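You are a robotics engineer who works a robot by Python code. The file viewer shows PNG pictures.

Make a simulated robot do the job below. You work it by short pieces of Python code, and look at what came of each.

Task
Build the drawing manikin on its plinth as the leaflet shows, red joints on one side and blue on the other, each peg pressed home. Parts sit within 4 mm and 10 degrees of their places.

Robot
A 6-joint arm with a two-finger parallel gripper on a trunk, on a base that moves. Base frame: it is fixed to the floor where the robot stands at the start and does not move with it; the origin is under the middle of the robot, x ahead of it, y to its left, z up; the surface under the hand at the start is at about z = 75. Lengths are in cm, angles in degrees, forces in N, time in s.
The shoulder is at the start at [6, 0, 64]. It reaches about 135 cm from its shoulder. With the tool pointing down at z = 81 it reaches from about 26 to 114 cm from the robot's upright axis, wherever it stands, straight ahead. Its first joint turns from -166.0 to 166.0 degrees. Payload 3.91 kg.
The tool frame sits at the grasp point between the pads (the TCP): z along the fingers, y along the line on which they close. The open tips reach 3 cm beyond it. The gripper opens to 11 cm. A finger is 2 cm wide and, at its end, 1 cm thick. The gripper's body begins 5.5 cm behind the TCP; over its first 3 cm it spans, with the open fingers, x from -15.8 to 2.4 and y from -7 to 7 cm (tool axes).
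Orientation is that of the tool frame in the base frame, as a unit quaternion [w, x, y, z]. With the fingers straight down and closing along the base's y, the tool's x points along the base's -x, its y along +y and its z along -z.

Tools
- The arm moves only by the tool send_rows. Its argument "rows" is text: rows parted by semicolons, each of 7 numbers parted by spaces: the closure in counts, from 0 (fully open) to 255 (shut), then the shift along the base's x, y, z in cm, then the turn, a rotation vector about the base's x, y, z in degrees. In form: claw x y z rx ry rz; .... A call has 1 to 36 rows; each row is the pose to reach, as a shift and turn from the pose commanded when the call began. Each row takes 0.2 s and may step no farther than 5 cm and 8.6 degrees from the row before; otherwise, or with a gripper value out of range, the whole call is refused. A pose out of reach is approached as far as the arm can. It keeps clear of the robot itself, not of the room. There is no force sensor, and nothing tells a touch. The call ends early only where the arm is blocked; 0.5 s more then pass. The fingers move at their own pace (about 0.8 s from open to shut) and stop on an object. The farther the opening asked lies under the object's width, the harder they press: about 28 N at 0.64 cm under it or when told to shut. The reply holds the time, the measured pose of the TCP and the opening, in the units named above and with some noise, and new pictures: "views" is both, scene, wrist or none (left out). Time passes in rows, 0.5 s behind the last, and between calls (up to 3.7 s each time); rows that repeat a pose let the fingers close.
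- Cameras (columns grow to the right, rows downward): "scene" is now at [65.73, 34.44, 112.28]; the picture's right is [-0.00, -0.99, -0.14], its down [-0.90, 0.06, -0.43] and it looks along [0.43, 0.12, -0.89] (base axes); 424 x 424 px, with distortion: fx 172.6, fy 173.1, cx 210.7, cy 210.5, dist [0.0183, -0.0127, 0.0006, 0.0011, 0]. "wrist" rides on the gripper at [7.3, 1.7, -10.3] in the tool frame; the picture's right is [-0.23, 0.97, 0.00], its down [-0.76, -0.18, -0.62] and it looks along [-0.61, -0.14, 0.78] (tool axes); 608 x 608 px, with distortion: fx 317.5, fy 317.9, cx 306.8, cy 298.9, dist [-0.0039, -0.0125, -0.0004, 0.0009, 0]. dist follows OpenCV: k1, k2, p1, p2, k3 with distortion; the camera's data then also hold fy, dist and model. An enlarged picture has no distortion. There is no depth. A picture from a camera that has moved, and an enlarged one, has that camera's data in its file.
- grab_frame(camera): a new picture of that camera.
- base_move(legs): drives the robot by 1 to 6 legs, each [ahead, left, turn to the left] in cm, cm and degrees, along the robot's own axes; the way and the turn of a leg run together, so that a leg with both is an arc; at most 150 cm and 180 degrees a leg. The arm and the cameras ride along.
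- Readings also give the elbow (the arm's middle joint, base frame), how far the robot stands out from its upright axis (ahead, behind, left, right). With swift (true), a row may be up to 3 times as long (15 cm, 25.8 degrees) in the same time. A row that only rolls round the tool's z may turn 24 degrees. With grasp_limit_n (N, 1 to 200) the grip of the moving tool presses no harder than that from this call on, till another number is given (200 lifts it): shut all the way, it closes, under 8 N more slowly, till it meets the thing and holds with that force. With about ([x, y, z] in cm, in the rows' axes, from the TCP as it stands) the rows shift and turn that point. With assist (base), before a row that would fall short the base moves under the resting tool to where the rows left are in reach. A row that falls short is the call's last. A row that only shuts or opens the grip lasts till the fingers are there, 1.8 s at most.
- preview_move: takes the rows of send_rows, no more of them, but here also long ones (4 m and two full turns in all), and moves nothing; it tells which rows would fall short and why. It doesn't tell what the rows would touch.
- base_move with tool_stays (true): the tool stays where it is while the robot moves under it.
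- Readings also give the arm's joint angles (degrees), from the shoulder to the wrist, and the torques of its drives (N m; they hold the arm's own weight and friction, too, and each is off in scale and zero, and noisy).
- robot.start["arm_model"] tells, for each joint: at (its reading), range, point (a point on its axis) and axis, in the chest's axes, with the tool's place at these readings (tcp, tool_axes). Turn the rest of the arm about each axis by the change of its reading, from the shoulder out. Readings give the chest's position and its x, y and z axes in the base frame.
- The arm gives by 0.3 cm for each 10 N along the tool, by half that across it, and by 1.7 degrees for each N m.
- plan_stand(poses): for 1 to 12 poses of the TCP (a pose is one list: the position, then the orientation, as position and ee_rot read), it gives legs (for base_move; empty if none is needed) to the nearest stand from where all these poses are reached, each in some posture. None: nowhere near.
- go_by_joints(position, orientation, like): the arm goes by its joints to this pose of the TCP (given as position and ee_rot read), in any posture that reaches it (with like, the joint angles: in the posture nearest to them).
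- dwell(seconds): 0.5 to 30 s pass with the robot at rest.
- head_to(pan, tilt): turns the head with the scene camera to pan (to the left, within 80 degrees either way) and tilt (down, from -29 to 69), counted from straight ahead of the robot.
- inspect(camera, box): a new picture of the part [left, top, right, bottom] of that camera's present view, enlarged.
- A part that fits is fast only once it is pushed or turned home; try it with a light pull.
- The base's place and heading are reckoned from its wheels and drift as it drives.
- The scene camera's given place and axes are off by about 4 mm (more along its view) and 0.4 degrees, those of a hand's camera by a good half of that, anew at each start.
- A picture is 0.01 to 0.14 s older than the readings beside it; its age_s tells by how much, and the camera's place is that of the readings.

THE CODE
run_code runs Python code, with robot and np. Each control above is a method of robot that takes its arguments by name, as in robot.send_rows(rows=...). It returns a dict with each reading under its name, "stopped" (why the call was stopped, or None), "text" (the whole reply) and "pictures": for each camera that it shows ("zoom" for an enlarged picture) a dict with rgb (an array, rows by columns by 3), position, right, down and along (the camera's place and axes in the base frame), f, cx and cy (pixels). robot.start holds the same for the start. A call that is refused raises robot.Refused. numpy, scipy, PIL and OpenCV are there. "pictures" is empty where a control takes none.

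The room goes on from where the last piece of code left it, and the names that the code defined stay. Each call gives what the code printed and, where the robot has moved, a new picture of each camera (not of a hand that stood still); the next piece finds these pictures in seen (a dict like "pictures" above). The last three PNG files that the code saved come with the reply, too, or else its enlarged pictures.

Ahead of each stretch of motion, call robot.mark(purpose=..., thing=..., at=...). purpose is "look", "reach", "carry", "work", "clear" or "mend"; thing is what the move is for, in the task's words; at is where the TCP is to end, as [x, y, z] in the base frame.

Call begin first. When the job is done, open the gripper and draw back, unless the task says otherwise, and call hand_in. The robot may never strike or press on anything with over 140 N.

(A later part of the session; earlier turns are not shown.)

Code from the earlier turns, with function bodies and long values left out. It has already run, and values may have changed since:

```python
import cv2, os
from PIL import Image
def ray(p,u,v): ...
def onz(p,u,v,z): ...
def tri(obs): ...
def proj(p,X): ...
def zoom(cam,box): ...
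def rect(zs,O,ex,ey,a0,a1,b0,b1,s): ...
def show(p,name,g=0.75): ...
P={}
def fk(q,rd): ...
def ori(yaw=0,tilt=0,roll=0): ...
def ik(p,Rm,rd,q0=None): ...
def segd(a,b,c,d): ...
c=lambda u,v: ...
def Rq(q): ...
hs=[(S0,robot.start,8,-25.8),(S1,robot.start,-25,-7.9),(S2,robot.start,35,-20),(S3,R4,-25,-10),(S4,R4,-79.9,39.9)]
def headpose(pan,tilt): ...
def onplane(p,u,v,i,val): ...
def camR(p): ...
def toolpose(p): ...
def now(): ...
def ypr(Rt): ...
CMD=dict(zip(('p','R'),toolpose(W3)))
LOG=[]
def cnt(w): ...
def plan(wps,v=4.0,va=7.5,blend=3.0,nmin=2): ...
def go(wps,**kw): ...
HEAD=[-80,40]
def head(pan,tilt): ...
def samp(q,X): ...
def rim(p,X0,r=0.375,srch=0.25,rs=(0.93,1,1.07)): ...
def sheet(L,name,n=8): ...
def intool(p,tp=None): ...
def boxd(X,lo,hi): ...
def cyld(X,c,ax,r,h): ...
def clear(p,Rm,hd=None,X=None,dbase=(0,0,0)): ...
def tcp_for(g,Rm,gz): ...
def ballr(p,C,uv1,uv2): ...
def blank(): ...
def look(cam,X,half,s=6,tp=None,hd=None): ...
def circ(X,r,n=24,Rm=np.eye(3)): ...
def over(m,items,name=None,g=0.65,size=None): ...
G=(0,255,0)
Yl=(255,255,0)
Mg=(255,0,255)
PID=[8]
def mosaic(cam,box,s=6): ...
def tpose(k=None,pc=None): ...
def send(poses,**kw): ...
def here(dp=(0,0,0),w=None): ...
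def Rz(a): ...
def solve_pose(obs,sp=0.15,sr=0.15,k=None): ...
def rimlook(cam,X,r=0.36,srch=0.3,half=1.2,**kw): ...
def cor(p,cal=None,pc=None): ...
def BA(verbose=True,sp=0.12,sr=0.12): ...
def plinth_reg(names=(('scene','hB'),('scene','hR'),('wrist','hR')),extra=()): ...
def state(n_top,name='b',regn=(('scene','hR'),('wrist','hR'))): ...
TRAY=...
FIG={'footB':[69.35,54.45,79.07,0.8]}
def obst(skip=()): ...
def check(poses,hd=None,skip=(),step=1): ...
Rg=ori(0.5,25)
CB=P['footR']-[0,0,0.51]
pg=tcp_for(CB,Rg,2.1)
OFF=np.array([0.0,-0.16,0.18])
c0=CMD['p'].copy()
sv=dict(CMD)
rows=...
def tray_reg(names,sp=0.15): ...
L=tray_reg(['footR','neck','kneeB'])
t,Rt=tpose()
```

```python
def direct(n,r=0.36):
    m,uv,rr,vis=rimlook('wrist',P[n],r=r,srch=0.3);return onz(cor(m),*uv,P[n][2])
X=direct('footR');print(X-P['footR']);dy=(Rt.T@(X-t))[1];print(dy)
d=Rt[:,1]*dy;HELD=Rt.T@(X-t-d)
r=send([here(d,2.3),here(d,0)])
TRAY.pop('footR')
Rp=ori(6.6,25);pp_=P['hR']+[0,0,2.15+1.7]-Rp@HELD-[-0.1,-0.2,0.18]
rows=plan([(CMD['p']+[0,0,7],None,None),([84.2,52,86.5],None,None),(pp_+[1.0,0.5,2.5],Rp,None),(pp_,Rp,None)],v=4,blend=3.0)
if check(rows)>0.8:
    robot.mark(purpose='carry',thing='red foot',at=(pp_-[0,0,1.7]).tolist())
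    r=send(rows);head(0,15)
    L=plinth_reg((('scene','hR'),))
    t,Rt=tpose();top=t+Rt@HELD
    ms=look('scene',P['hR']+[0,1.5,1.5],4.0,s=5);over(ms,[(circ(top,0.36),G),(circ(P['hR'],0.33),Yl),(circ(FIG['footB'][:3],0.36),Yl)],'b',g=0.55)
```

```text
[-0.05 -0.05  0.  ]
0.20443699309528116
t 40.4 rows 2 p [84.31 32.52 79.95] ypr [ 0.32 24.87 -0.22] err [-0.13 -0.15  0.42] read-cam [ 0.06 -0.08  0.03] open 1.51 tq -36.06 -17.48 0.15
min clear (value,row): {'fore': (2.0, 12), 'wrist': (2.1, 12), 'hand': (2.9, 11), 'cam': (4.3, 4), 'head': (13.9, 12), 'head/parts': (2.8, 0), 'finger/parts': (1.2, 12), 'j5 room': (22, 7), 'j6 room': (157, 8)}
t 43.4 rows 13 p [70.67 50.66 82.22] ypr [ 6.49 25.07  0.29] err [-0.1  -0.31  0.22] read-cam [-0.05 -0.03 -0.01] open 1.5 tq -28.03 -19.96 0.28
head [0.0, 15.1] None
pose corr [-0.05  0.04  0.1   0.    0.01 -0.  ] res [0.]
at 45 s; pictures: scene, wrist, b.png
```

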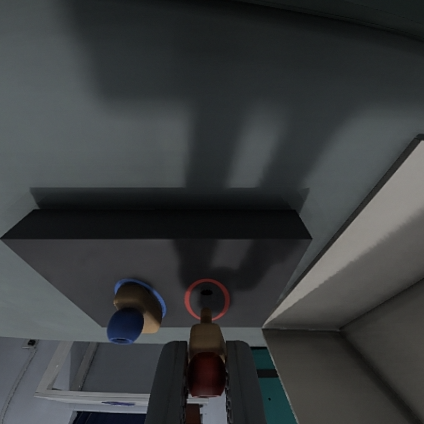

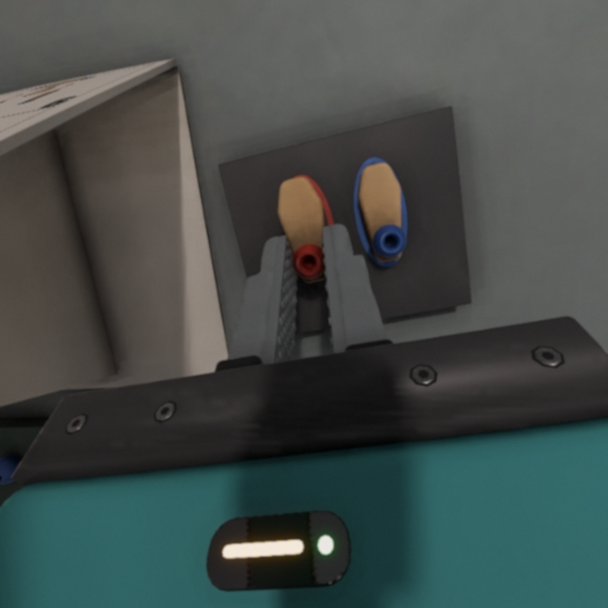

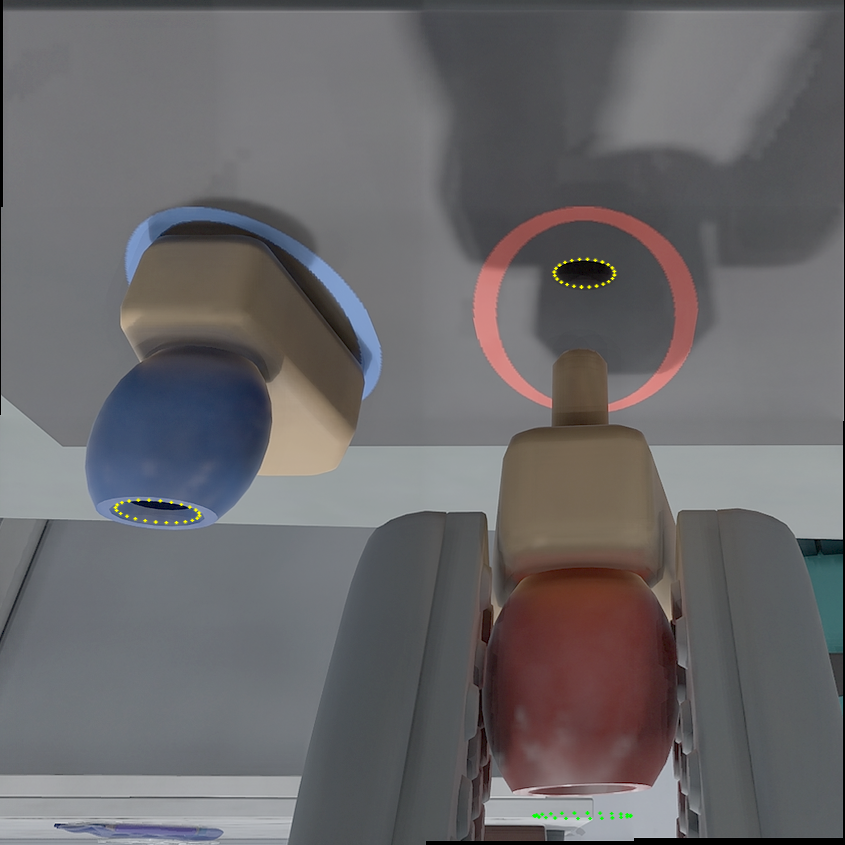

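```python
P['aB']=np.array([69.35,54.45,79.07]);P['aR']=np.array([69.78,50.66,79.08])
def tag(cam): q=dict(seen[cam]);q.update(cam=cam,pid=PID[0]);return q
Wc=tag('wrist')
m1,uv1,rr,v1=rimlook('wrist',P['aB']);m2,uv2,rr,v2=rimlook('scene',P['hR'],r=0.32)
solve_pose([(P['aB'],m1,uv1),(P['aB'],ms,(158,513)),(P['hR'],m2,uv2),(P['cNL'],Wc,(452,106.5)),(P['cNR'],Wc,(220,165)),(P['cFL'],Wc,(471,302)),(P['cNL'],ms,(63,446))])
t,Rt=tpose();top=t+Rt@HELD-[0,0,0.2]
m3,uv3,rr,v3=rimlook('wrist',top);top,e=tri([(cor(m3),*uv3),(cor(ms),580,789)]);HELD=Rt.T@(top-t)
print('top',top,e,HELD,'to seat',P['aR']-top,'true-cmd',t-CMD['p'],ypr(Rt));print('peg',onplane(cor(ms),580,385,0,top[0]),onplane(cor(ms),580,349,0,top[0]))
sheet([v1,v2,v3],'a')
```

```text
pose corr [-0.03  0.04  0.11 -0.14  0.   -0.12] res [0.05 0.02 0.02 0.02 0.05 0.01 0.01]
top [69.76 50.6  80.8 ] [0.02, 0.02] [ 0.16 -0.01  1.76] to seat [ 0.02  0.06 -1.72] true-cmd [-0.13 -0.27  0.33] [ 6.31 25.09  0.14]
peg [69.76 50.67 78.04] [69.76 50.67 77.7 ]
at 45 s; pictures: a.png
```

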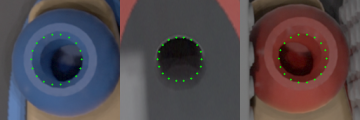

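```python
def comp(F,Rt):
    """give of the arm (cm) under a force F (N, base axes) on the tool"""
    return Rt@(np.array([0.015,0.015,0.03])*(Rt.T@np.array(F,float)))
SEAT={}
def press(d,F=13,mouth=1.05):
    """d: shift from here to the seat; lateral part is done before the peg reaches the mouth"""
    d=np.array(d,float);SEAT['c']=CMD['p']+d;h=-d[2];rows=[]
    free=h-mouth;n=max(1,int(np.ceil(free/0.8)))
    for i in range(1,n+1):
        s=i/n;rows.append(here([d[0]*min(1,s*1.3),d[1]*min(1,s*1.3),-(free-0.15)*s]))
    for z in (0.9,0.55,0.2): rows.append((SEAT['c']+[0,0,z],CMD['R'],0))
    k=comp([0,0,F],CMD['R'])
    for s in (0.3,0.7,1): rows.append((SEAT['c']-k*s,CMD['R'],0))
    return send(rows)
def pull(F=6,slip=0):
    k=comp([0,0,F],CMD['R']);c_=SEAT['c']-[0,0,slip]
    return send([(c_,CMD['R'],0),(c_+k,CMD['R'],0)])
def joint(J,top=None,half=1.7,size=400):
    ms=look('scene',np.array(J)+[0,0,0.4],half,s=6);return over(ms,[],g=0.5,size=size),ms
robot.mark(purpose='work',thing='red foot',at=(t+[0,0,-1.72]).tolist())
r=press([0.02,0.03,-1.72],13)
BOX=[120,270,300,424]
ja=mosaic('scene',BOX,s=3);show(ja,'a',0.5)
m1,uv1,rr,v1=rimlook('wrist',P['aB']);Wc=tag('wrist') if False else None
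```

```text
t 47.1 rows 7 p [70.58 50.7  80.59] ypr [ 6.31 25.36 -0.01] err [-0.13 -0.29  0.66] read-cam [ 0.22  0.02 -0.02] open 1.45 tq -20.15 -17.4 -2.35
at 47 s; pictures: scene, wrist, a.png
```

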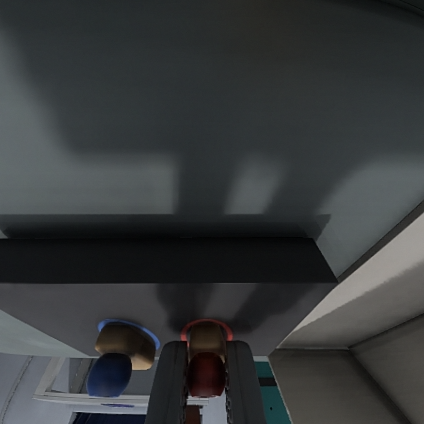

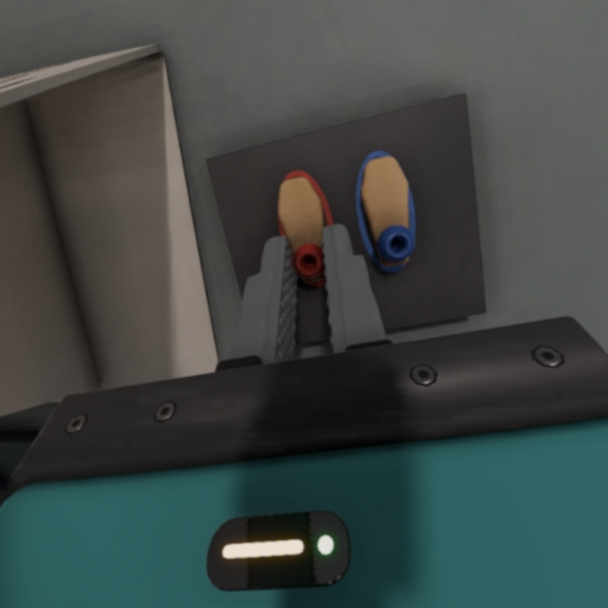

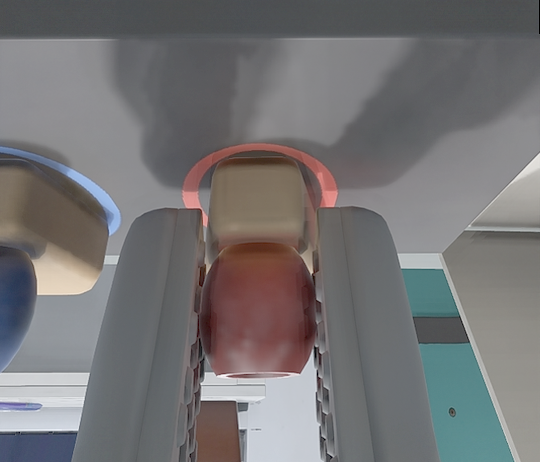

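```python
def force(rd,base):
    """force on the tool (base axes) from the change of the drive torques against a free reading"""
    q=np.array(rd['joint angles'],float);_,t0,T0=fk(q,rd);g0=t0+T0[:,2]*2.5;J=[]
    for i in (0,1,3,4,5):
        q2=q.copy();q2[i]+=0.5;_,t1,T1=fk(q2,rd);J.append((t1+T1[:,2]*2.5-g0)/np.radians(0.5)/100)
    dt=(np.array(rd['joint torques'])-np.array(base['joint torques']))[[0,1,3,4,5]];w=np.array([1/.6,1/.8,1/.5,1/.15,1/.15])
    return np.linalg.lstsq(-np.array(J)*w[:,None],dt*w,rcond=None)[0].round(1)
FREE=LOG[-2];print('press force',force(LOG[-1],FREE))
for i in (5,6,7,8,9): print(i,LOG[i]['clock'],force(LOG[i],LOG[4]))
r=pull(6);print('pull force',force(r,FREE))
jb=mosaic('scene',BOX,s=3);Image.fromarray(np.hstack([over(ja,[],g=.5),over(jb,[],g=.5)])).save('a.png')
def shift(a,b,box):
    x0,y0,x1,y1=box;g=lambda m:np.log(cv2.cvtColor(m['rgb'],cv2.COLOR_RGB2GRAY)[y0:y1,x0:x1].astype(np.float32)+8)
    return np.round(cv2.phaseCorrelate(g(a),g(b),cv2.createHanningWindow((x1-x0,y1-y0),cv2.CV_32F))[0],1)
print('plinth shift px',shift(ja,jb,(5,120,140,310)),'foot',shift(ja,jb,(205,160,315,390)))
```

```text
press force [-6.2 -1.8 13.6]
5 28.9 [-3.8 -1.6 18.2]
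6 29.5 [ 0.1 -1.5 -2.8]
7 30.2 [ 0.3  0.1 -0.8]
8 32.1 [-4.5 -1.2 28. ]
9 32.8 [ 0.6 -1.8 -1.4]
t 47.6 rows 2 p [70.74 50.81 80.48] ypr [ 6.51 25.13 -0.03] err [-0.08 -0.19  0.03] read-cam [ 0.05 -0.08  0.09] open 1.45 tq -26.6 -20.91 -1.03
pull force [-5.8  1.5  2.6]
plinth shift px [0.5 0.8] foot [-0.1  0.3]
at 48 s; pictures: scene, wrist, a.png
```

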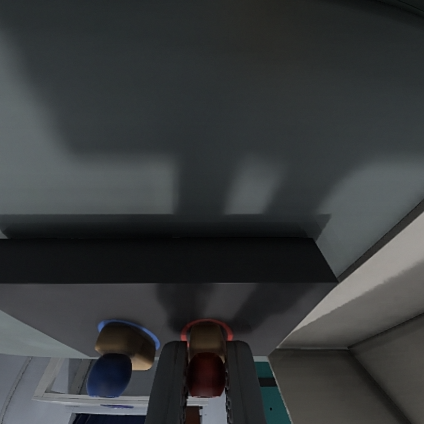

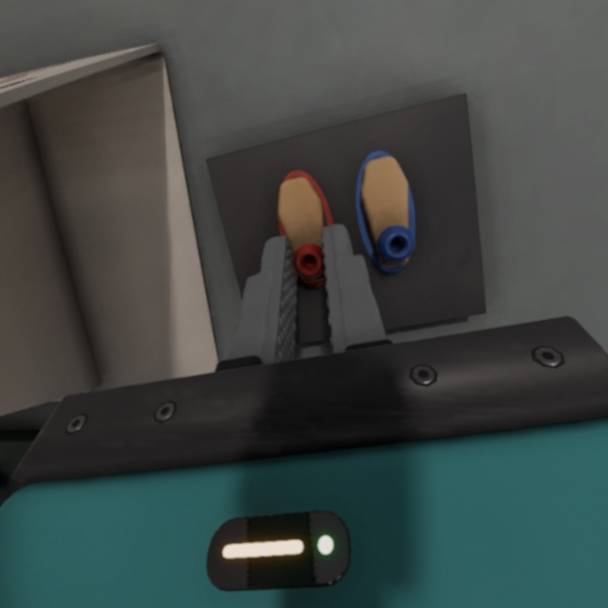

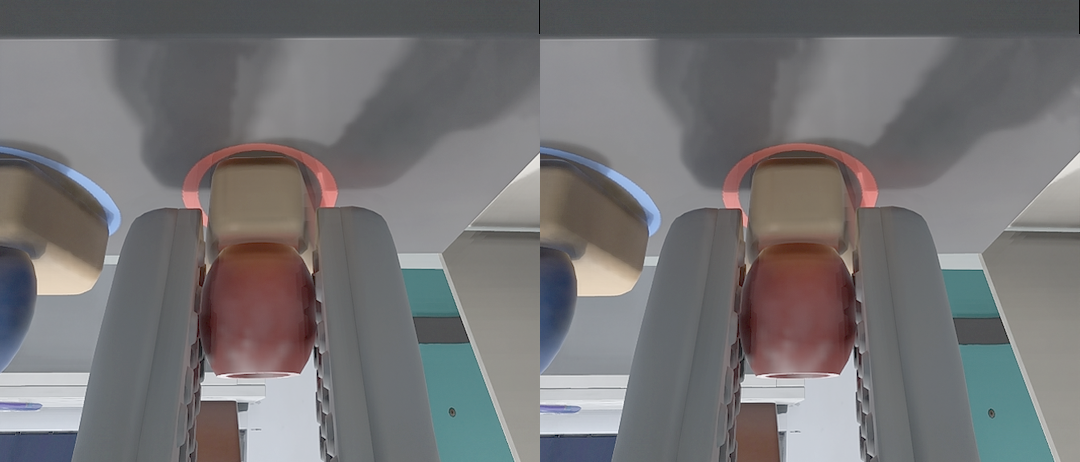

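```python
def regA():
    m1,uv1,rr,v1=rimlook('wrist',P['aB']);m2,uv2,rr,v2=rimlook('scene',P['aB'])
    solve_pose([(P['aB'],m1,uv1),(P['aB'],m2,uv2)]);t,Rt=tpose();print('top',t+Rt@HELD,'true-cmd',t-CMD['p'])
regA()
r=send([here((-0.09,0,0.18))]);print('pull force',force(r,FREE));regA()
jb=mosaic('scene',BOX,s=3);Image.fromarray(np.hstack([over(ja,[],g=.5),over(jb,[],g=.5)])).save('a.png')
print('plinth shift px',shift(ja,jb,(5,120,140,310)),'foot',shift(ja,jb,(205,160,315,390)))
```

```text
pose corr [-0.11 -0.14 -0.01 -0.    0.    0.01] res [0.04 0.01]
top [69.75 50.56 78.94] true-cmd [-0.19 -0.32  0.02]
t 47.9 rows 1 p [70.74 50.81 80.47] ypr [ 6.48 25.08 -0.09] err [ 0.01 -0.19 -0.15] read-cam [ 0.05 -0.07  0.1 ] open 1.45 tq -30.2 -23.17 -0.37
pull force [-4.1 -1.8 -3.7]
pose corr [-0.09  0.09 -0.01  0.    0.    0.  ] res [0.2  0.02]
top [69.77 50.78 78.93] true-cmd [-0.08 -0.1  -0.17]
plinth shift px [0.5 0.9] foot [-0.2  0.3]
at 48 s; pictures: scene, wrist, a.png
```

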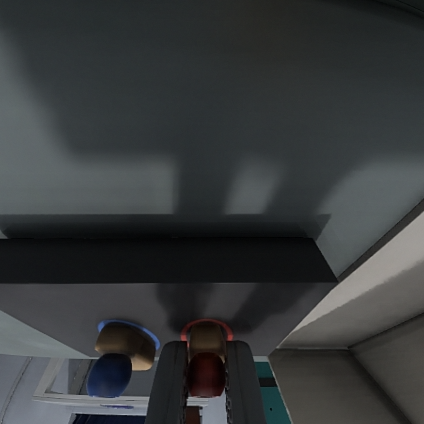

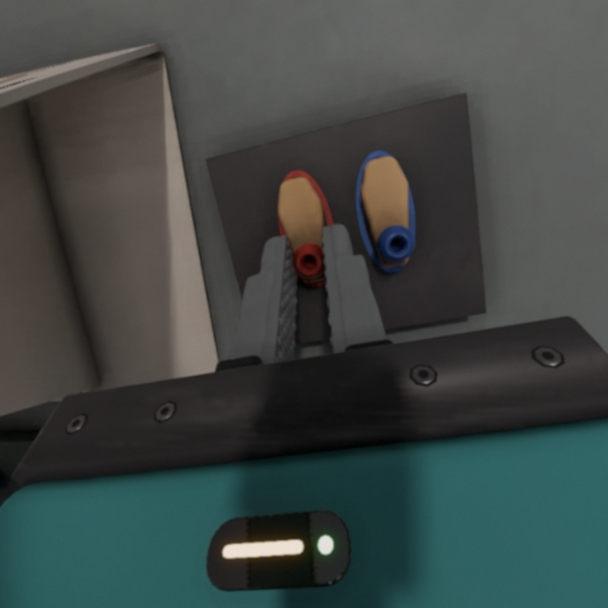

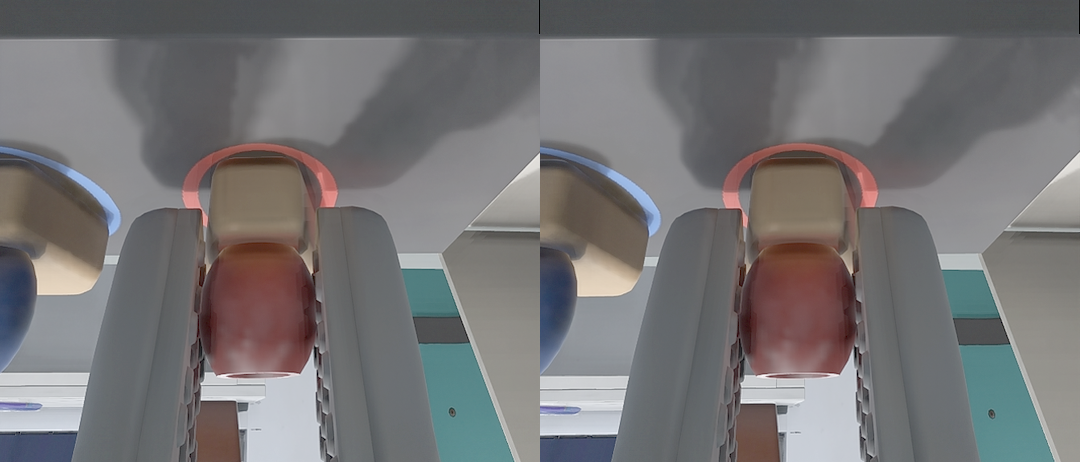

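```python
FIG['footR']=[*P['aR'],0.8]
def leave_and_reach(wrel,up,vias,pg,Rg,wg,skip,relax=(0,0,-0.1),v=4.0,blend=3.5,run=True,thing='',lim=0.8):
    rows=[here(relax,(wrel+r['opening'])/2),here(relax,wrel)]
    sv=dict(CMD);CMD.update(p=rows[-1][0],w=wrel);c0=CMD['p'].copy()
    rows+=plan([(c0+np.array(up,float),None,None)]+vias+[(pg,Rg,wg)],v=v,blend=blend);CMD.update(sv)
    ok=check(rows[2:],skip=skip)>lim
    if ok and run:
        robot.mark(purpose='reach',thing=thing,at=[float(x) for x in pg]);return send(rows)
    print('NOT RUN',len(rows))
Rg=ori(50,10);pg=tcp_for(P['shinB']-[0,0,1.5],Rg,2.0);OFF=np.array([-0.05,-0.2,0.18])
r=leave_and_reach(2.8,(0.8,0.3,5.5),[([pg[0],pg[1],89.5],Rg,3.6)],pg-OFF,Rg,3.6,('footR','shinB','footB'),relax=(-0.08,0,-0.12),thing='blue shin')
def grasp_view(n,rr=0.36,others=()):
    t,Rt=tpose();m,uv,r_,vis=rimlook('wrist',P[n],r=rr,srch=0.4,half=1.6);X=onz(cor(m),*uv,P[n][2])
    ms=look('scene',P[n]-[0,0,1.5],3.0,s=4);mw=look('wrist',P[n]-[0,0,1],3.0,s=4)
    Image.fromarray(np.hstack([over(ms,[(circ(X,0.36),G)],g=.55,size=420),over(mw,[(circ(X,0.36),G)],size=420)])).save('a.png')
    print('seen-expected',X-P[n],'top in tool',Rt.T@(X-t));return X,ms,mw,m,uv
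X,gs,gw,gm,guv=grasp_view('shinB')
```

```text
min clear (value,row): {'fore': (2.2, 0), 'wrist': (2.2, 0), 'hand': (2.6, 1), 'cam': (4.2, 3), 'head': (11.2, 1), 'head/parts': (3.5, 0), 'finger/parts': (1.6, 11), 'j5 room': (25, 3), 'j6 room': (140, 11)}
t 51.2 rows 14 p [97.14 50.89 82.92] ypr [50.14 10.29  0.07] err [-0.18  0.01  0.01] read-cam [-0.01  0.   -0.05] open 3.59 tq -46.89 -20.72 -0.02
seen-expected [-0.22  0.03  0.  ] top in tool [ 0.47 -0.04  0.39]
at 51 s; pictures: scene, wrist, a.png
```

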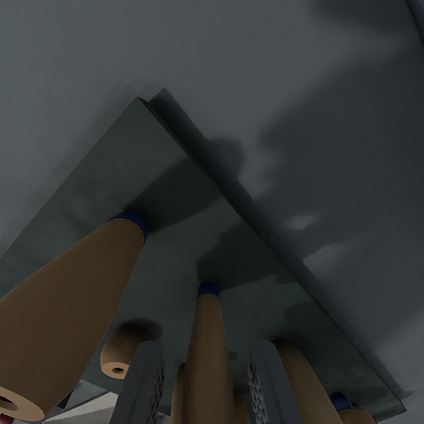

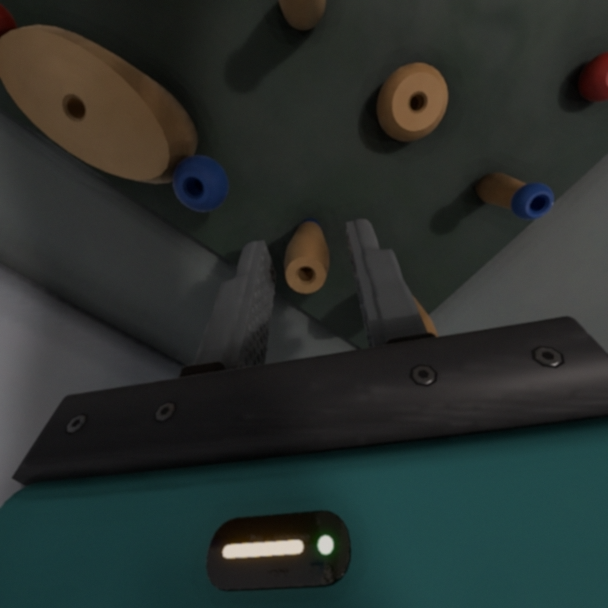

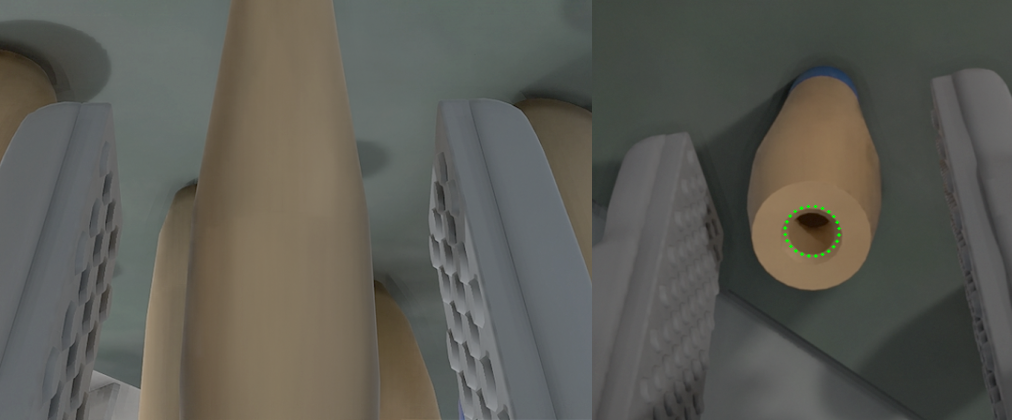

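```python
def close_on(X,w_mid,dz=0):
    global HELD,RG
    t,Rt=tpose();dy=(Rt.T@(X-t))[1];d=Rt[:,1]*dy+[0,0,dz];HELD=Rt.T@(X-t-d);RG=CMD['R'].copy()
    return send([here(d,w_mid),here(d,0)])
def carry(vias,top,Rp,thing,off=(-0.12,-0.22,0.2),v=4.0,blend=3.0,lim=0.8,skip=()):
    pp_=np.array(top)-Rp@HELD-np.array(off)
    vv=[(pp_+np.array(p[1]) if isinstance(p,tuple) else p,Rm,None) for p,Rm in vias]
    rows=plan(vv+[(pp_,Rp,None)],v=v,blend=blend)
    if check(rows,skip=skip)>lim:
        robot.mark(purpose='carry',thing=thing,at=[float(x) for x in pp_]);return send(rows)
    print('NOT RUN')
r=close_on(X,2.7);TRAY.pop('shinB')
HS=6.4
Rp=ori(50,10);ahead=Rz(50)@[1,0,0]
r=carry([(CMD['p']+[0,0,9.5],None),(('rel',[2.5,1.5,1.5]),Rp)],P['aB']+[0,0,HS+2.2]+0.9*ahead,Rp,'blue shin')
head(0,27)
def hover_view(S,L,others=(),rs=0.36):
    """S socket, L length from the held part's top to its peg's tip"""
    global hs,hw
    t,Rt=tpose();top=t+Rt@HELD;tip=top-[0,0,L]
    hs=look('scene',(S+tip)/2,2.0,s=6);hw=look('wrist',(S+top)/2,3.0,s=6)
    it=[(circ(S,rs),Yl),(circ(top,rs),G),(circ(tip+[0,0,0.27],0.27),Mg)]+[(circ(o,rs),Yl) for o in others]
    over(hs,it,'a',g=.55);over(hw,it,'b');return top
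top=hover_view(P['aB'],HS+1.0,[P['aR']])
ht=look('scene',top,1.2,s=6);over(ht,[(circ(top,0.36),G)],'c')
```

```text
t 52.1 rows 2 p [97.31 50.7  82.93] ypr [50.23  9.81  0.12] err [-0.05 -0.16  0.03] read-cam [-0.22  0.08  0.1 ] open 1.77 tq -44.99 -21.12 -0.1
min clear (value,row): {'fore': (7.6, 0), 'wrist': (7.5, 11), 'hand': (6.7, 11), 'cam': (4.6, 7), 'head': (14.9, 11), 'head/parts': (5.3, 0), 'finger/parts': (2.5, 0), 'j5 room': (28, 3), 'j6 room': (140, 2)}
t 54.9 rows 12 p [70.21 55.58 87.84] ypr [50.19  9.89  0.1 ] err [-0.18 -0.19  0.06] read-cam [-0.01  0.11  0.06] open 1.77 tq -22.87 -20.88 0.04
head [0.0, 27.0] None
at 56 s; pictures: scene, wrist, a.png, b.png, c.png
```

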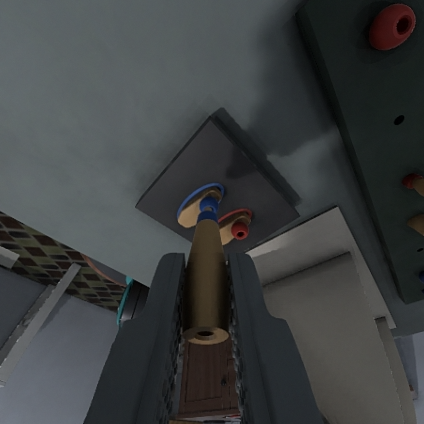

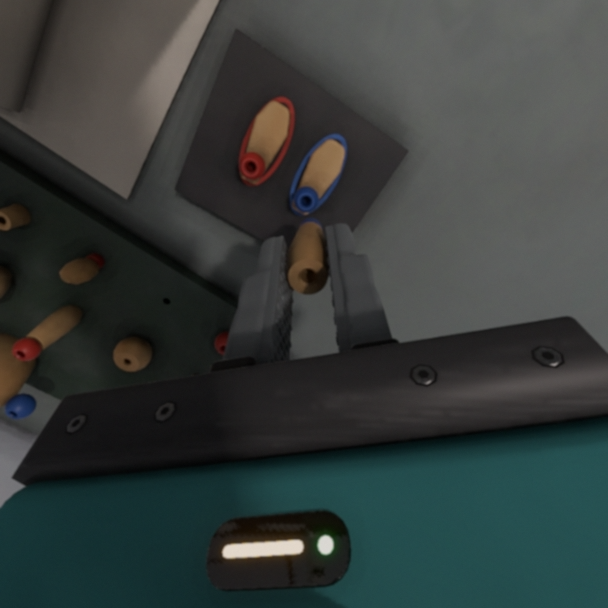

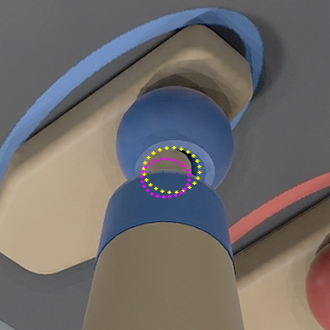

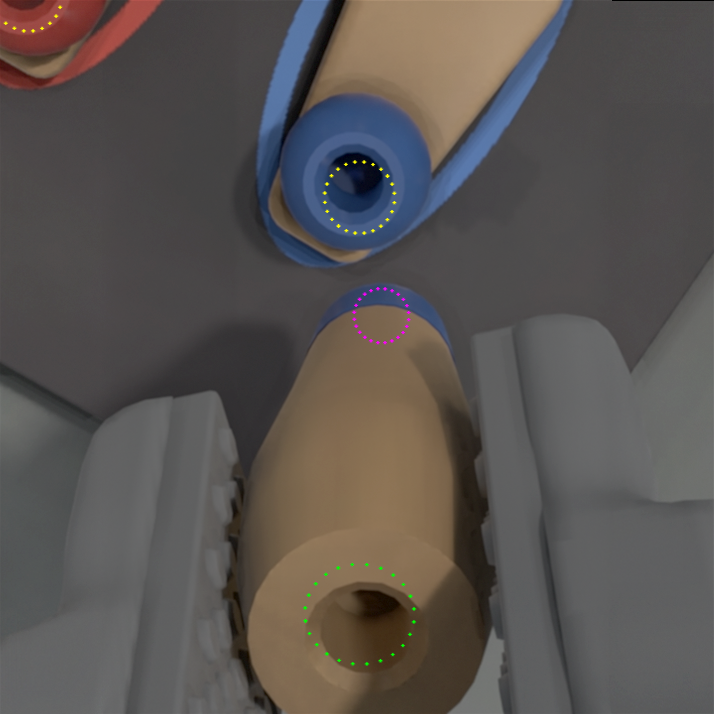

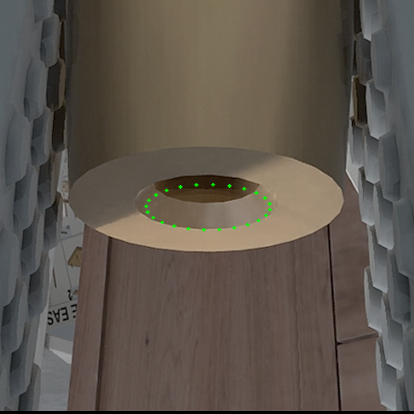

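```python
Wc=tag('wrist');Sc=tag('scene')
mR1,uR1,_,v1=rimlook('wrist',P['aR']);mR2,uR2,_,v2=rimlook('scene',P['aR']);mB1,uB1,_,v3=rimlook('wrist',P['aB'])
solve_pose([(P['aB'],mB1,uB1),(P['aB'],hs,(175,170)),(P['cNL'],Wc,(407.5,151.5)),(P['cNR'],Wc,(237,30)),(P['cFR'],Wc,(175.5,188.5)),(P['cNL'],Sc,(135,206)),(P['cFR'],Sc,(300,215)),(P['trayNL'],Sc,(799/2.67,12))][:7])
print('aR',tri([(cor(mR1),*uR1),(cor(mR2),*uR2)]),'aB',tri([(cor(mB1),*uB1),(cor(hs),175,170)]))
t,Rt=tpose();top,e=tri([(cor(hw),367.5,636.5),(cor(ht),207,202)]);print('top',top,e,Rt.T@(top-t),HELD,'true-cmd',t-CMD['p'])
def tl(X): return Rz(-ypr(Rt)[0])@(np.array(X)-top)
for L in (6.9,7.1,7.3): print('peg',L,tl(onz(cor(hs),168,174,top[2]-L)))
for z in (5.4,5.6,5.8): print('band',z,tl(onz(cor(hw),380,305,top[2]-z)),tl(onz(cor(hs),166,222,top[2]-z)),tl(onz(cor(hs),99,255,top[2]-z)),tl(onz(cor(hs),233,255,top[2]-z)))
for z in (6.2,6.4): print('rim',z,tl(onz(cor(hw),381,283,top[2]-z)),tl(onz(cor(hs),168,172,top[2]-z)))
sheet([v1,v2,v3],'a')
```

```text
pose corr [ 0.02  0.12  0.2  -0.14 -0.08  0.03] res [0.06 0.04 0.06 0.   0.1  0.05 0.04]
aR (array([69.73, 50.59, 79.12]), [0.0, 0.0]) aB (array([69.38, 54.47, 79.18]), [0.0, 0.0])
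top [69.99 55.42 87.76] [0.01, 0.01] [0.32 0.01 0.34] [0.47 0.   0.39] true-cmd [-0.16 -0.07  0.26]
peg 6.9 [ 0.08 -0.07 -6.9 ]
peg 7.1 [-0.07 -0.06 -7.1 ]
peg 7.3 [-0.22 -0.06 -7.3 ]
band 5.4 [-0.72  0.13 -5.4 ] [ 0.64 -0.06 -5.4 ] [ 0.23  0.6  -5.4 ] [ 0.22 -0.71 -5.4 ]
band 5.6 [-0.67  0.11 -5.6 ] [ 0.48 -0.06 -5.6 ] [ 0.05  0.62 -5.6 ] [ 0.04 -0.72 -5.6 ]
band 5.8 [-0.62  0.09 -5.8 ] [ 0.31 -0.05 -5.8 ] [-0.13  0.64 -5.8 ] [-0.13 -0.74 -5.8 ]
rim 6.2 [-0.71  0.11 -6.2 ] [ 0.63 -0.07 -6.2 ]
rim 6.4 [-0.66  0.1  -6.4 ] [ 0.48 -0.07 -6.4 ]
at 56 s; pictures: a.png
```

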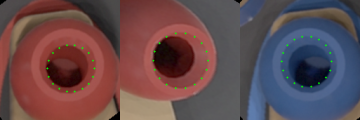

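```python
HELD=Rt.T@(top-t);PEG=Rt.T@(top+Rz(50)@[-0.05,-0.05,-7.05]-t)
def to_mouth(d,gap):
    d=np.array(d,float);z=d[2]+gap
    return send([here([d[0]*.55,d[1]*.55,z*.3]),here([d[0],d[1],z*.75]),here([d[0],d[1],z])])
r=to_mouth([-0.62,-0.88,-2.28],1.25);FREE=r
mR1,uR1,_,v1=rimlook('wrist',P['aR']+[0,0,.1]);mR2,uR2,_,v2=rimlook('scene',P['aR']+[0,0,.1])
aR_,e=tri([(cor(mR1),*uR1),(cor(mR2),*uR2)]);t,Rt=tpose();S=aR_+[-0.35,3.88,0.06];print(e,'peg->socket',S-(t+Rt@PEG))
hs=look('scene',S+[0,0,0.4],1.6,s=6);hw=look('wrist',S+[0,0,0.5],1.6,s=6);it=[(circ(S,0.36),Yl),(circ(t+Rt@PEG,0.27),Mg)]
Image.fromarray(np.hstack([over(hs,it,g=.55,size=400),over(hw,it,size=400)])).save('a.png')
```

```text
t 57.1 rows 3 p [69.55 54.74 86.83] ypr [50.24  9.85  0.12] err [-0.22 -0.15  0.09] read-cam [ 0.15 -0.17  0.02] open 1.77 tq -21.42 -20.53 -0.04
[0.0, 0.0] peg->socket [ 0.05  0.07 -0.52]
at 57 s; pictures: scene, wrist, a.png
```

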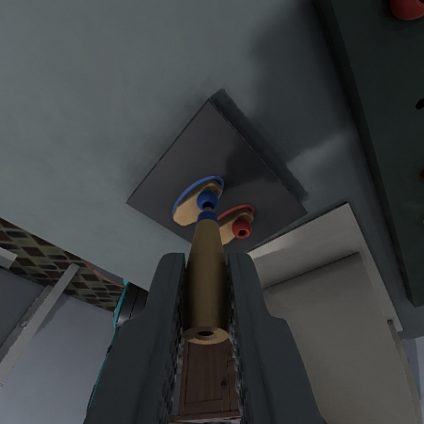

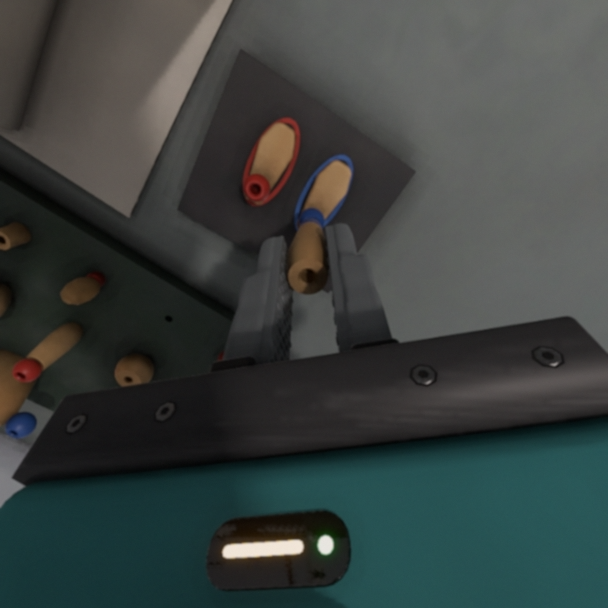

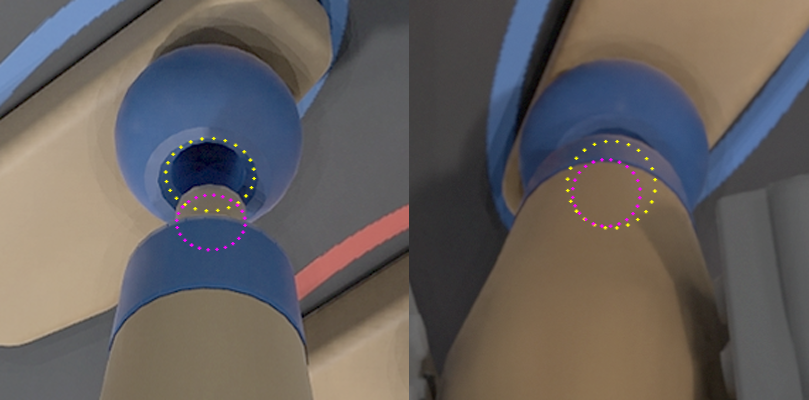

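```python
def press(d,over_=0.45):
    d=np.array(d,float);SEAT['c']=CMD['p']+d;h=-d[2];rows=[]
    for z in np.linspace(h,0,int(np.ceil(h/0.42))+1)[1:]: rows.append((SEAT['c']+[0,0,z],CMD['R'],0))
    k=comp([0,0,1],CMD['R']);k=k/k[2]
    for s in (0.55,1): rows.append((SEAT['c']-k*s*over_,CMD['R'],0))
    r=send(rows);r['F']=force(r,FREE);print('press force',r['F']);return r
def pull(F,Fp=3.0,kz=0.040,kx=0.02):
    k=comp([0,0,1],CMD['R']);k=k/k[2];d=k*(F[2]+Fp)*kz
    r=send([here(d*0.6),here(d)]);r['F']=force(r,FREE);print('pull force',r['F']);return r
def jview(J,half=1.7):
    global JB
    m=look('scene',np.array(J)+[0,0,0.2],half,s=6);s=6;JB=[int(round(210.7-m['cx']/s)),int(round(210.5-m['cy']/s))];JB+=[JB[0]+m['rgb'].shape[1]//s,JB[1]+m['rgb'].shape[0]//s];return m
def jcompare(ja):
    jb=mosaic('scene',JB,s=6);A_,B_=over(ja,[],g=.55,size=360),over(jb,[],g=.55,size=360)
    D=np.clip(np.abs(A_.astype(int)/A_.mean()-B_.astype(int)/B_.mean())*300,0,255).astype(np.uint8)
    Image.fromarray(np.hstack([A_,B_,D])).save('a.png')
robot.mark(purpose='work',thing='blue shin',at=(t+[0,0,-1.25]).tolist())
r=press([0.03,0.04,-1.25]);ja=jview(S);show(ja,'a',.55)
```

```text
t 58.3 rows 5 p [69.73 54.75 85.72] ypr [50.03  9.85  0.18] err [-0.05 -0.15  0.67] read-cam [-0.07 -0.03  0.01] open 1.76 tq -14.67 -13.86 -1.0
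press force [-1.3 -0.8 14.4]
at 58 s; pictures: scene, wrist, a.png
```

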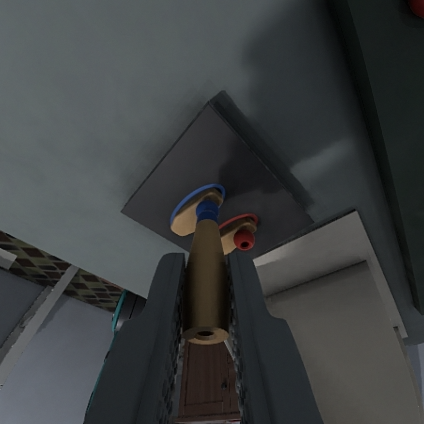

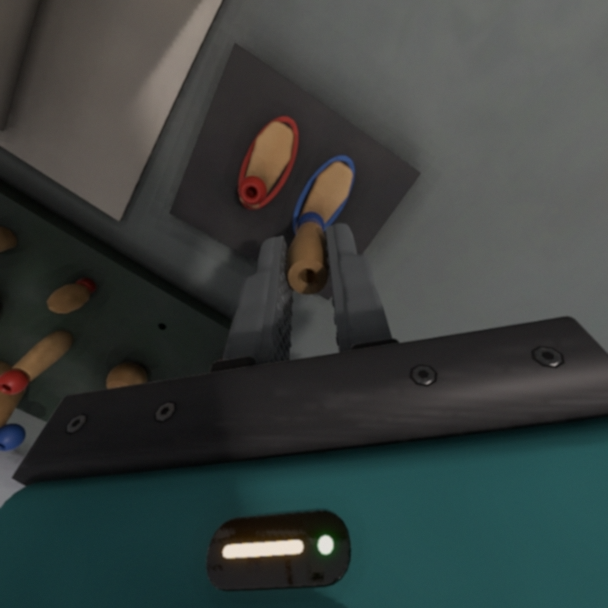

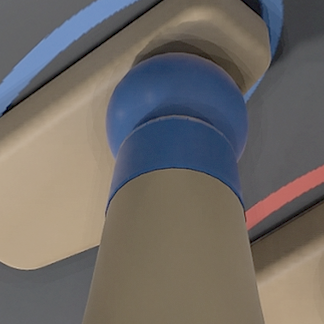

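```python
r=pull(r['F']);jcompare(ja)
```

```text
t 58.9 rows 2 p [69.61 54.78 85.62] ypr [50.04 10.06  0.23] err [-0.2  -0.16 -0.12] read-cam [ 0.07 -0.04  0.11] open 1.76 tq -23.87 -23.36 -0.36
pull force [-1.8 -0.9 -4.6]
at 59 s; pictures: scene, wrist, a.png
```

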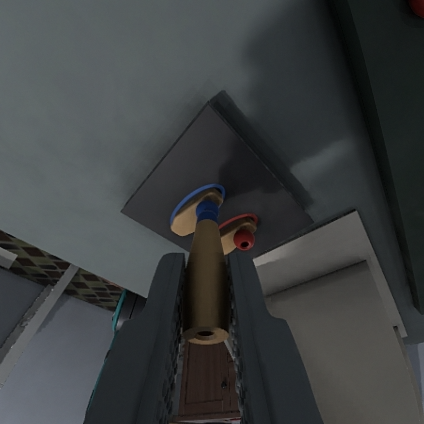

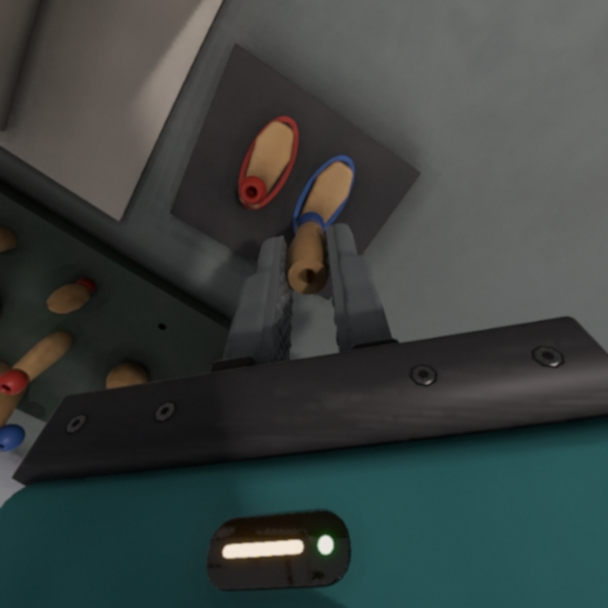

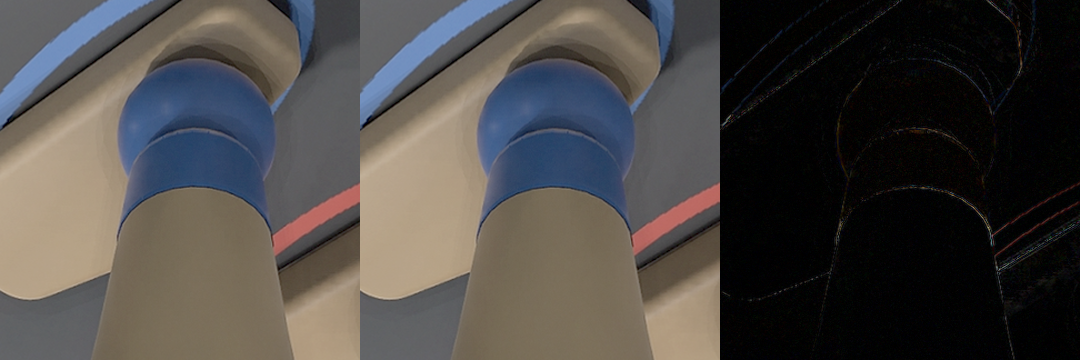

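```python
FIG['shinB']=[69.37,54.46,85.45,1.05]
Rg=ori(50,10);pg=tcp_for(P['shinR']-[0,0,1.5],Rg,2.0);OFF=np.array([-0.1,-0.25,0.15])
r=leave_and_reach(3.4,(0.5,0.6,5.5),[([87,51,91.5],None,None),([pg[0],pg[1],90],Rg,3.6)],pg-OFF,Rg,3.6,('footR','shinB','footB','shinR'),thing='red shin',blend=6)
X,gs,gw,gm,guv=grasp_view('shinR')
```

```text
min clear (value,row): {'fore': (4.6, 17), 'wrist': (6.9, 0), 'hand': (6.0, 1), 'cam': (2.6, 4), 'head': (12.5, 1), 'head/parts': (3.7, 17), 'finger/parts': (2.1, 17), 'j5 room': (32, 7), 'j6 room': (118, 15)}
t 64.0 rows 20 p [89.85 20.69 82.98] ypr [50.07  9.89 -0.19] err [-0.11 -0.09  0.05] read-cam [-0.2  -0.13  0.13] open 3.51 tq -36.54 -20.27 -0.12
seen-expected [0.14 0.27 0.  ] top in tool [ 0.1  -0.04  0.4 ]
at 64 s; pictures: scene, wrist, a.png
```

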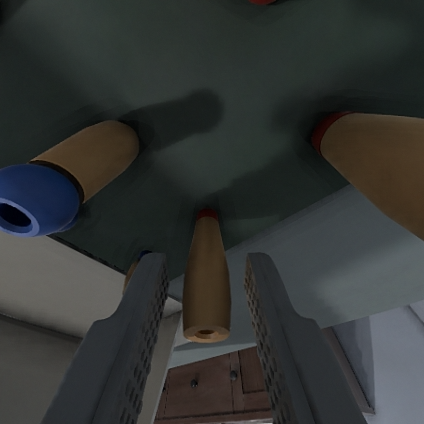

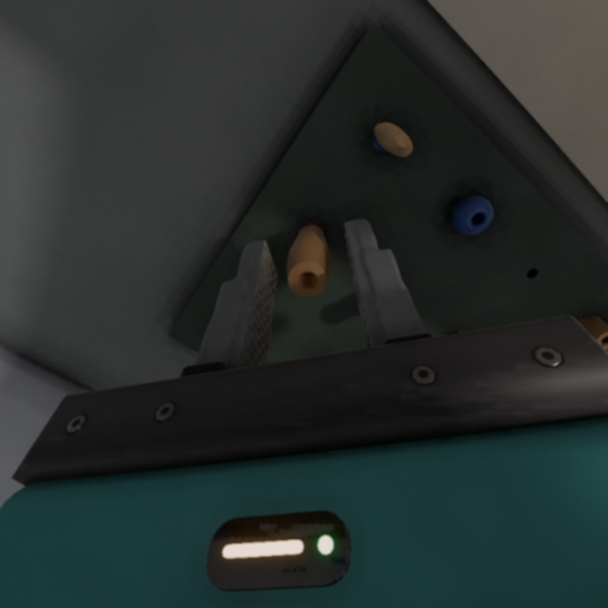

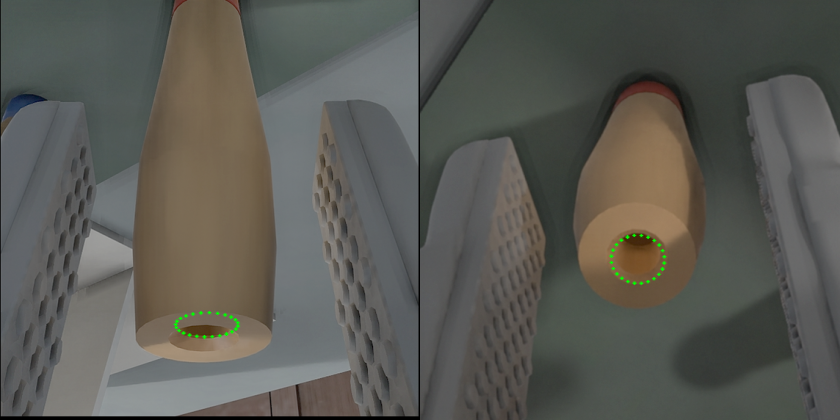

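```python
r=close_on(X,2.6);TRAY.pop('shinR');HELD=np.array([0.25,0,0.3])
Rp=ori(55,10)
r=carry([(CMD['p']+[0,0,11],None),(np.array([87,53,93.]),None),(('rel',[2.5,1.0,1.8]),Rp)],P['aR']+[0,0,6.35+2.6],Rp,'red shin',off=(-0.16,-0.15,0.2),blend=5)
FREE=r
top=hover_view(P['aR'],7.3,[FIG['shinB'][:3]])
ht=look('scene',top,1.2,s=6);over(ht,[(circ(top,0.36),G)],'c')
```

```text
t 64.9 rows 2 p [89.84 20.7  83.01] ypr [50.01 10.03 -0.12] err [-0.15 -0.05  0.08] read-cam [ 0.04 -0.18  0.03] open 1.79 tq -35.28 -20.17 -0.06
min clear (value,row): {'fore': (5.8, 0), 'wrist': (3.8, 17), 'hand': (2.5, 17), 'cam': (2.0, 14), 'head': (9.2, 17), 'head/parts': (5.0, 0), 'finger/parts': (0.8, 16), 'j5 room': (30, 11), 'j6 room': (118, 2)}
NOT RUN
Traceback (most recent call last):
  File "code49", line 22, in hover_view
    hs=look('scene',(S+tip)/2,2.0,s=6);hw=look('wrist',(S+top)/2,3.0,s=6)
  File "code27", line 9, in look
    return mosaic(cam,[int(x) for x in b],s)
  File "code28", line 8, in mosaic
    m=_mos(cam,box,s);m['cam']=cam;m['pid']=PID[0];return m
  File "code11", line 23, in mosaic
    out+=cv2.remap(z['rgb'],u,v,cv2.INTER_CUBIC)*m[...,None];w+=m
         ~~~~~~~~~^^^^^^^^^^^^^^^^^^^^^^^^^^^^^^
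cv2.error: OpenCV(4.12.0) /io/opencv/modules/imgproc/src/imgwarp.cpp:1703: error: (-215:Assertion failed) !_map1.empty() in function 'remap'
at 65 s; pictures: scene, wrist, 434_zoom.png, 435_zoom.png, 436_zoom.png
```

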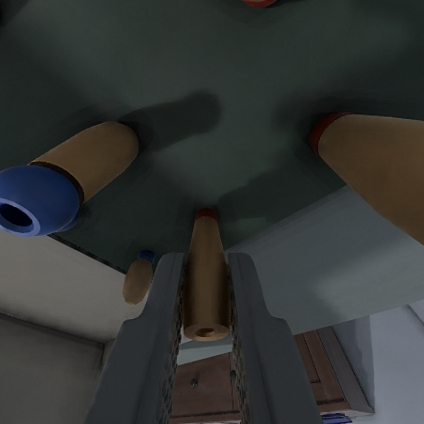

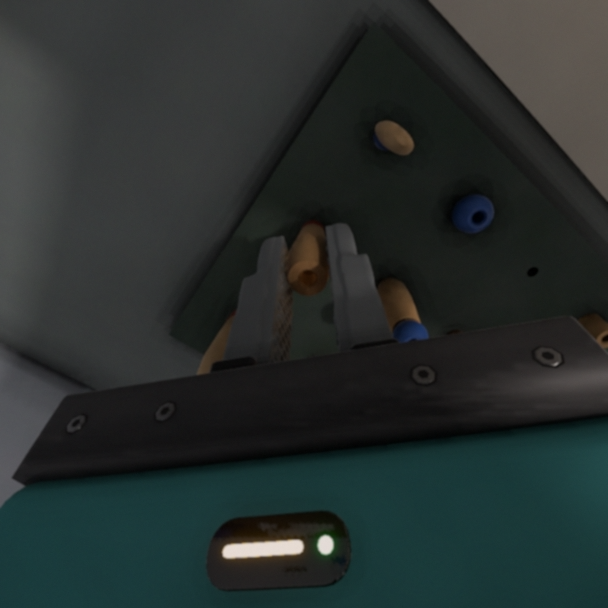

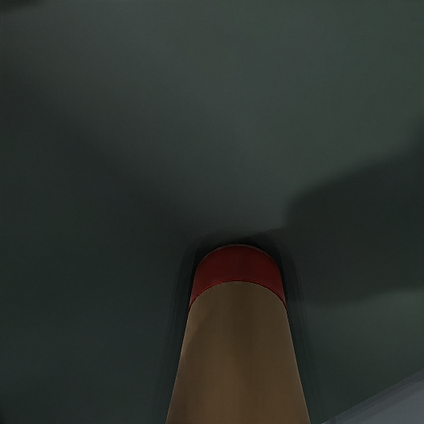

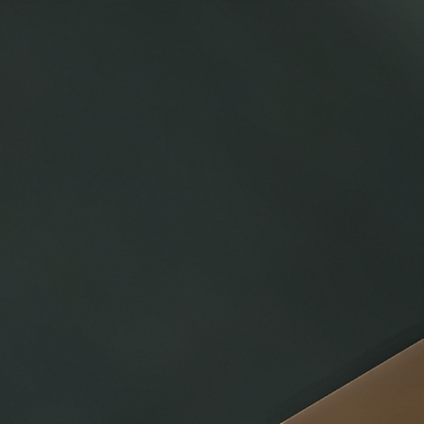

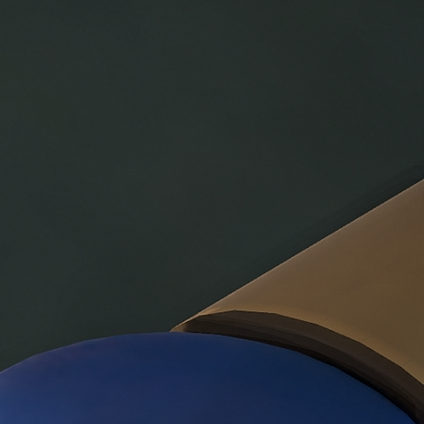

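```python
def carry(vias,top,Rp,thing,off=(-0.12,-0.22,0.2),v=4.0,blend=3.0,lim=0.7,skip=(),run=True):
    pp_=np.array(top)-Rp@HELD-np.array(off)
    vv=[(pp_+np.array(p[1]) if isinstance(p,tuple) else p,Rm,None) for p,Rm in vias]
    rows=plan(vv+[(pp_,Rp,None)],v=v,blend=blend)
    ok=check([(p+off,Rm,LOG[-1]['opening']) for p,Rm,w in rows],skip=skip)>lim
    if not run: return
    assert ok,'not run'
    robot.mark(purpose='carry',thing=thing,at=[float(x) for x in pp_]);return send(rows)
Rp=ori(58,10)
r=carry([(CMD['p']+[0,0,11],None),(np.array([87,53,93.5]),None),(('rel',[2.0,1.0,3.0]),Rp)],P['aR']+[0,0,6.35+2.6],Rp,'red shin',off=(-0.16,-0.15,0.2),blend=5)
FREE=r
top=hover_view(P['aR'],7.3,[FIG['shinB'][:3]])
ht=look('scene',top,1.2,s=6);over(ht,[(circ(top,0.36),G)],'c')
```

```text
min clear (value,row): {'fore': (5.9, 0), 'wrist': (3.9, 17), 'hand': (2.6, 17), 'cam': (2.5, 14), 'head': (9.2, 17), 'head/parts': (5.0, 0), 'finger/parts': (1.1, 16), 'j5 room': (29, 11), 'j6 room': (118, 2)}
t 69.6 rows 18 p [70.14 50.86 88.23] ypr [57.77 10.03  0.09] err [ 0.04 -0.21  0.15] read-cam [-0.05 -0.12 -0.04] open 1.79 tq -20.26 -20.5 0.01
at 70 s; pictures: scene, wrist, a.png, b.png, c.png
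```

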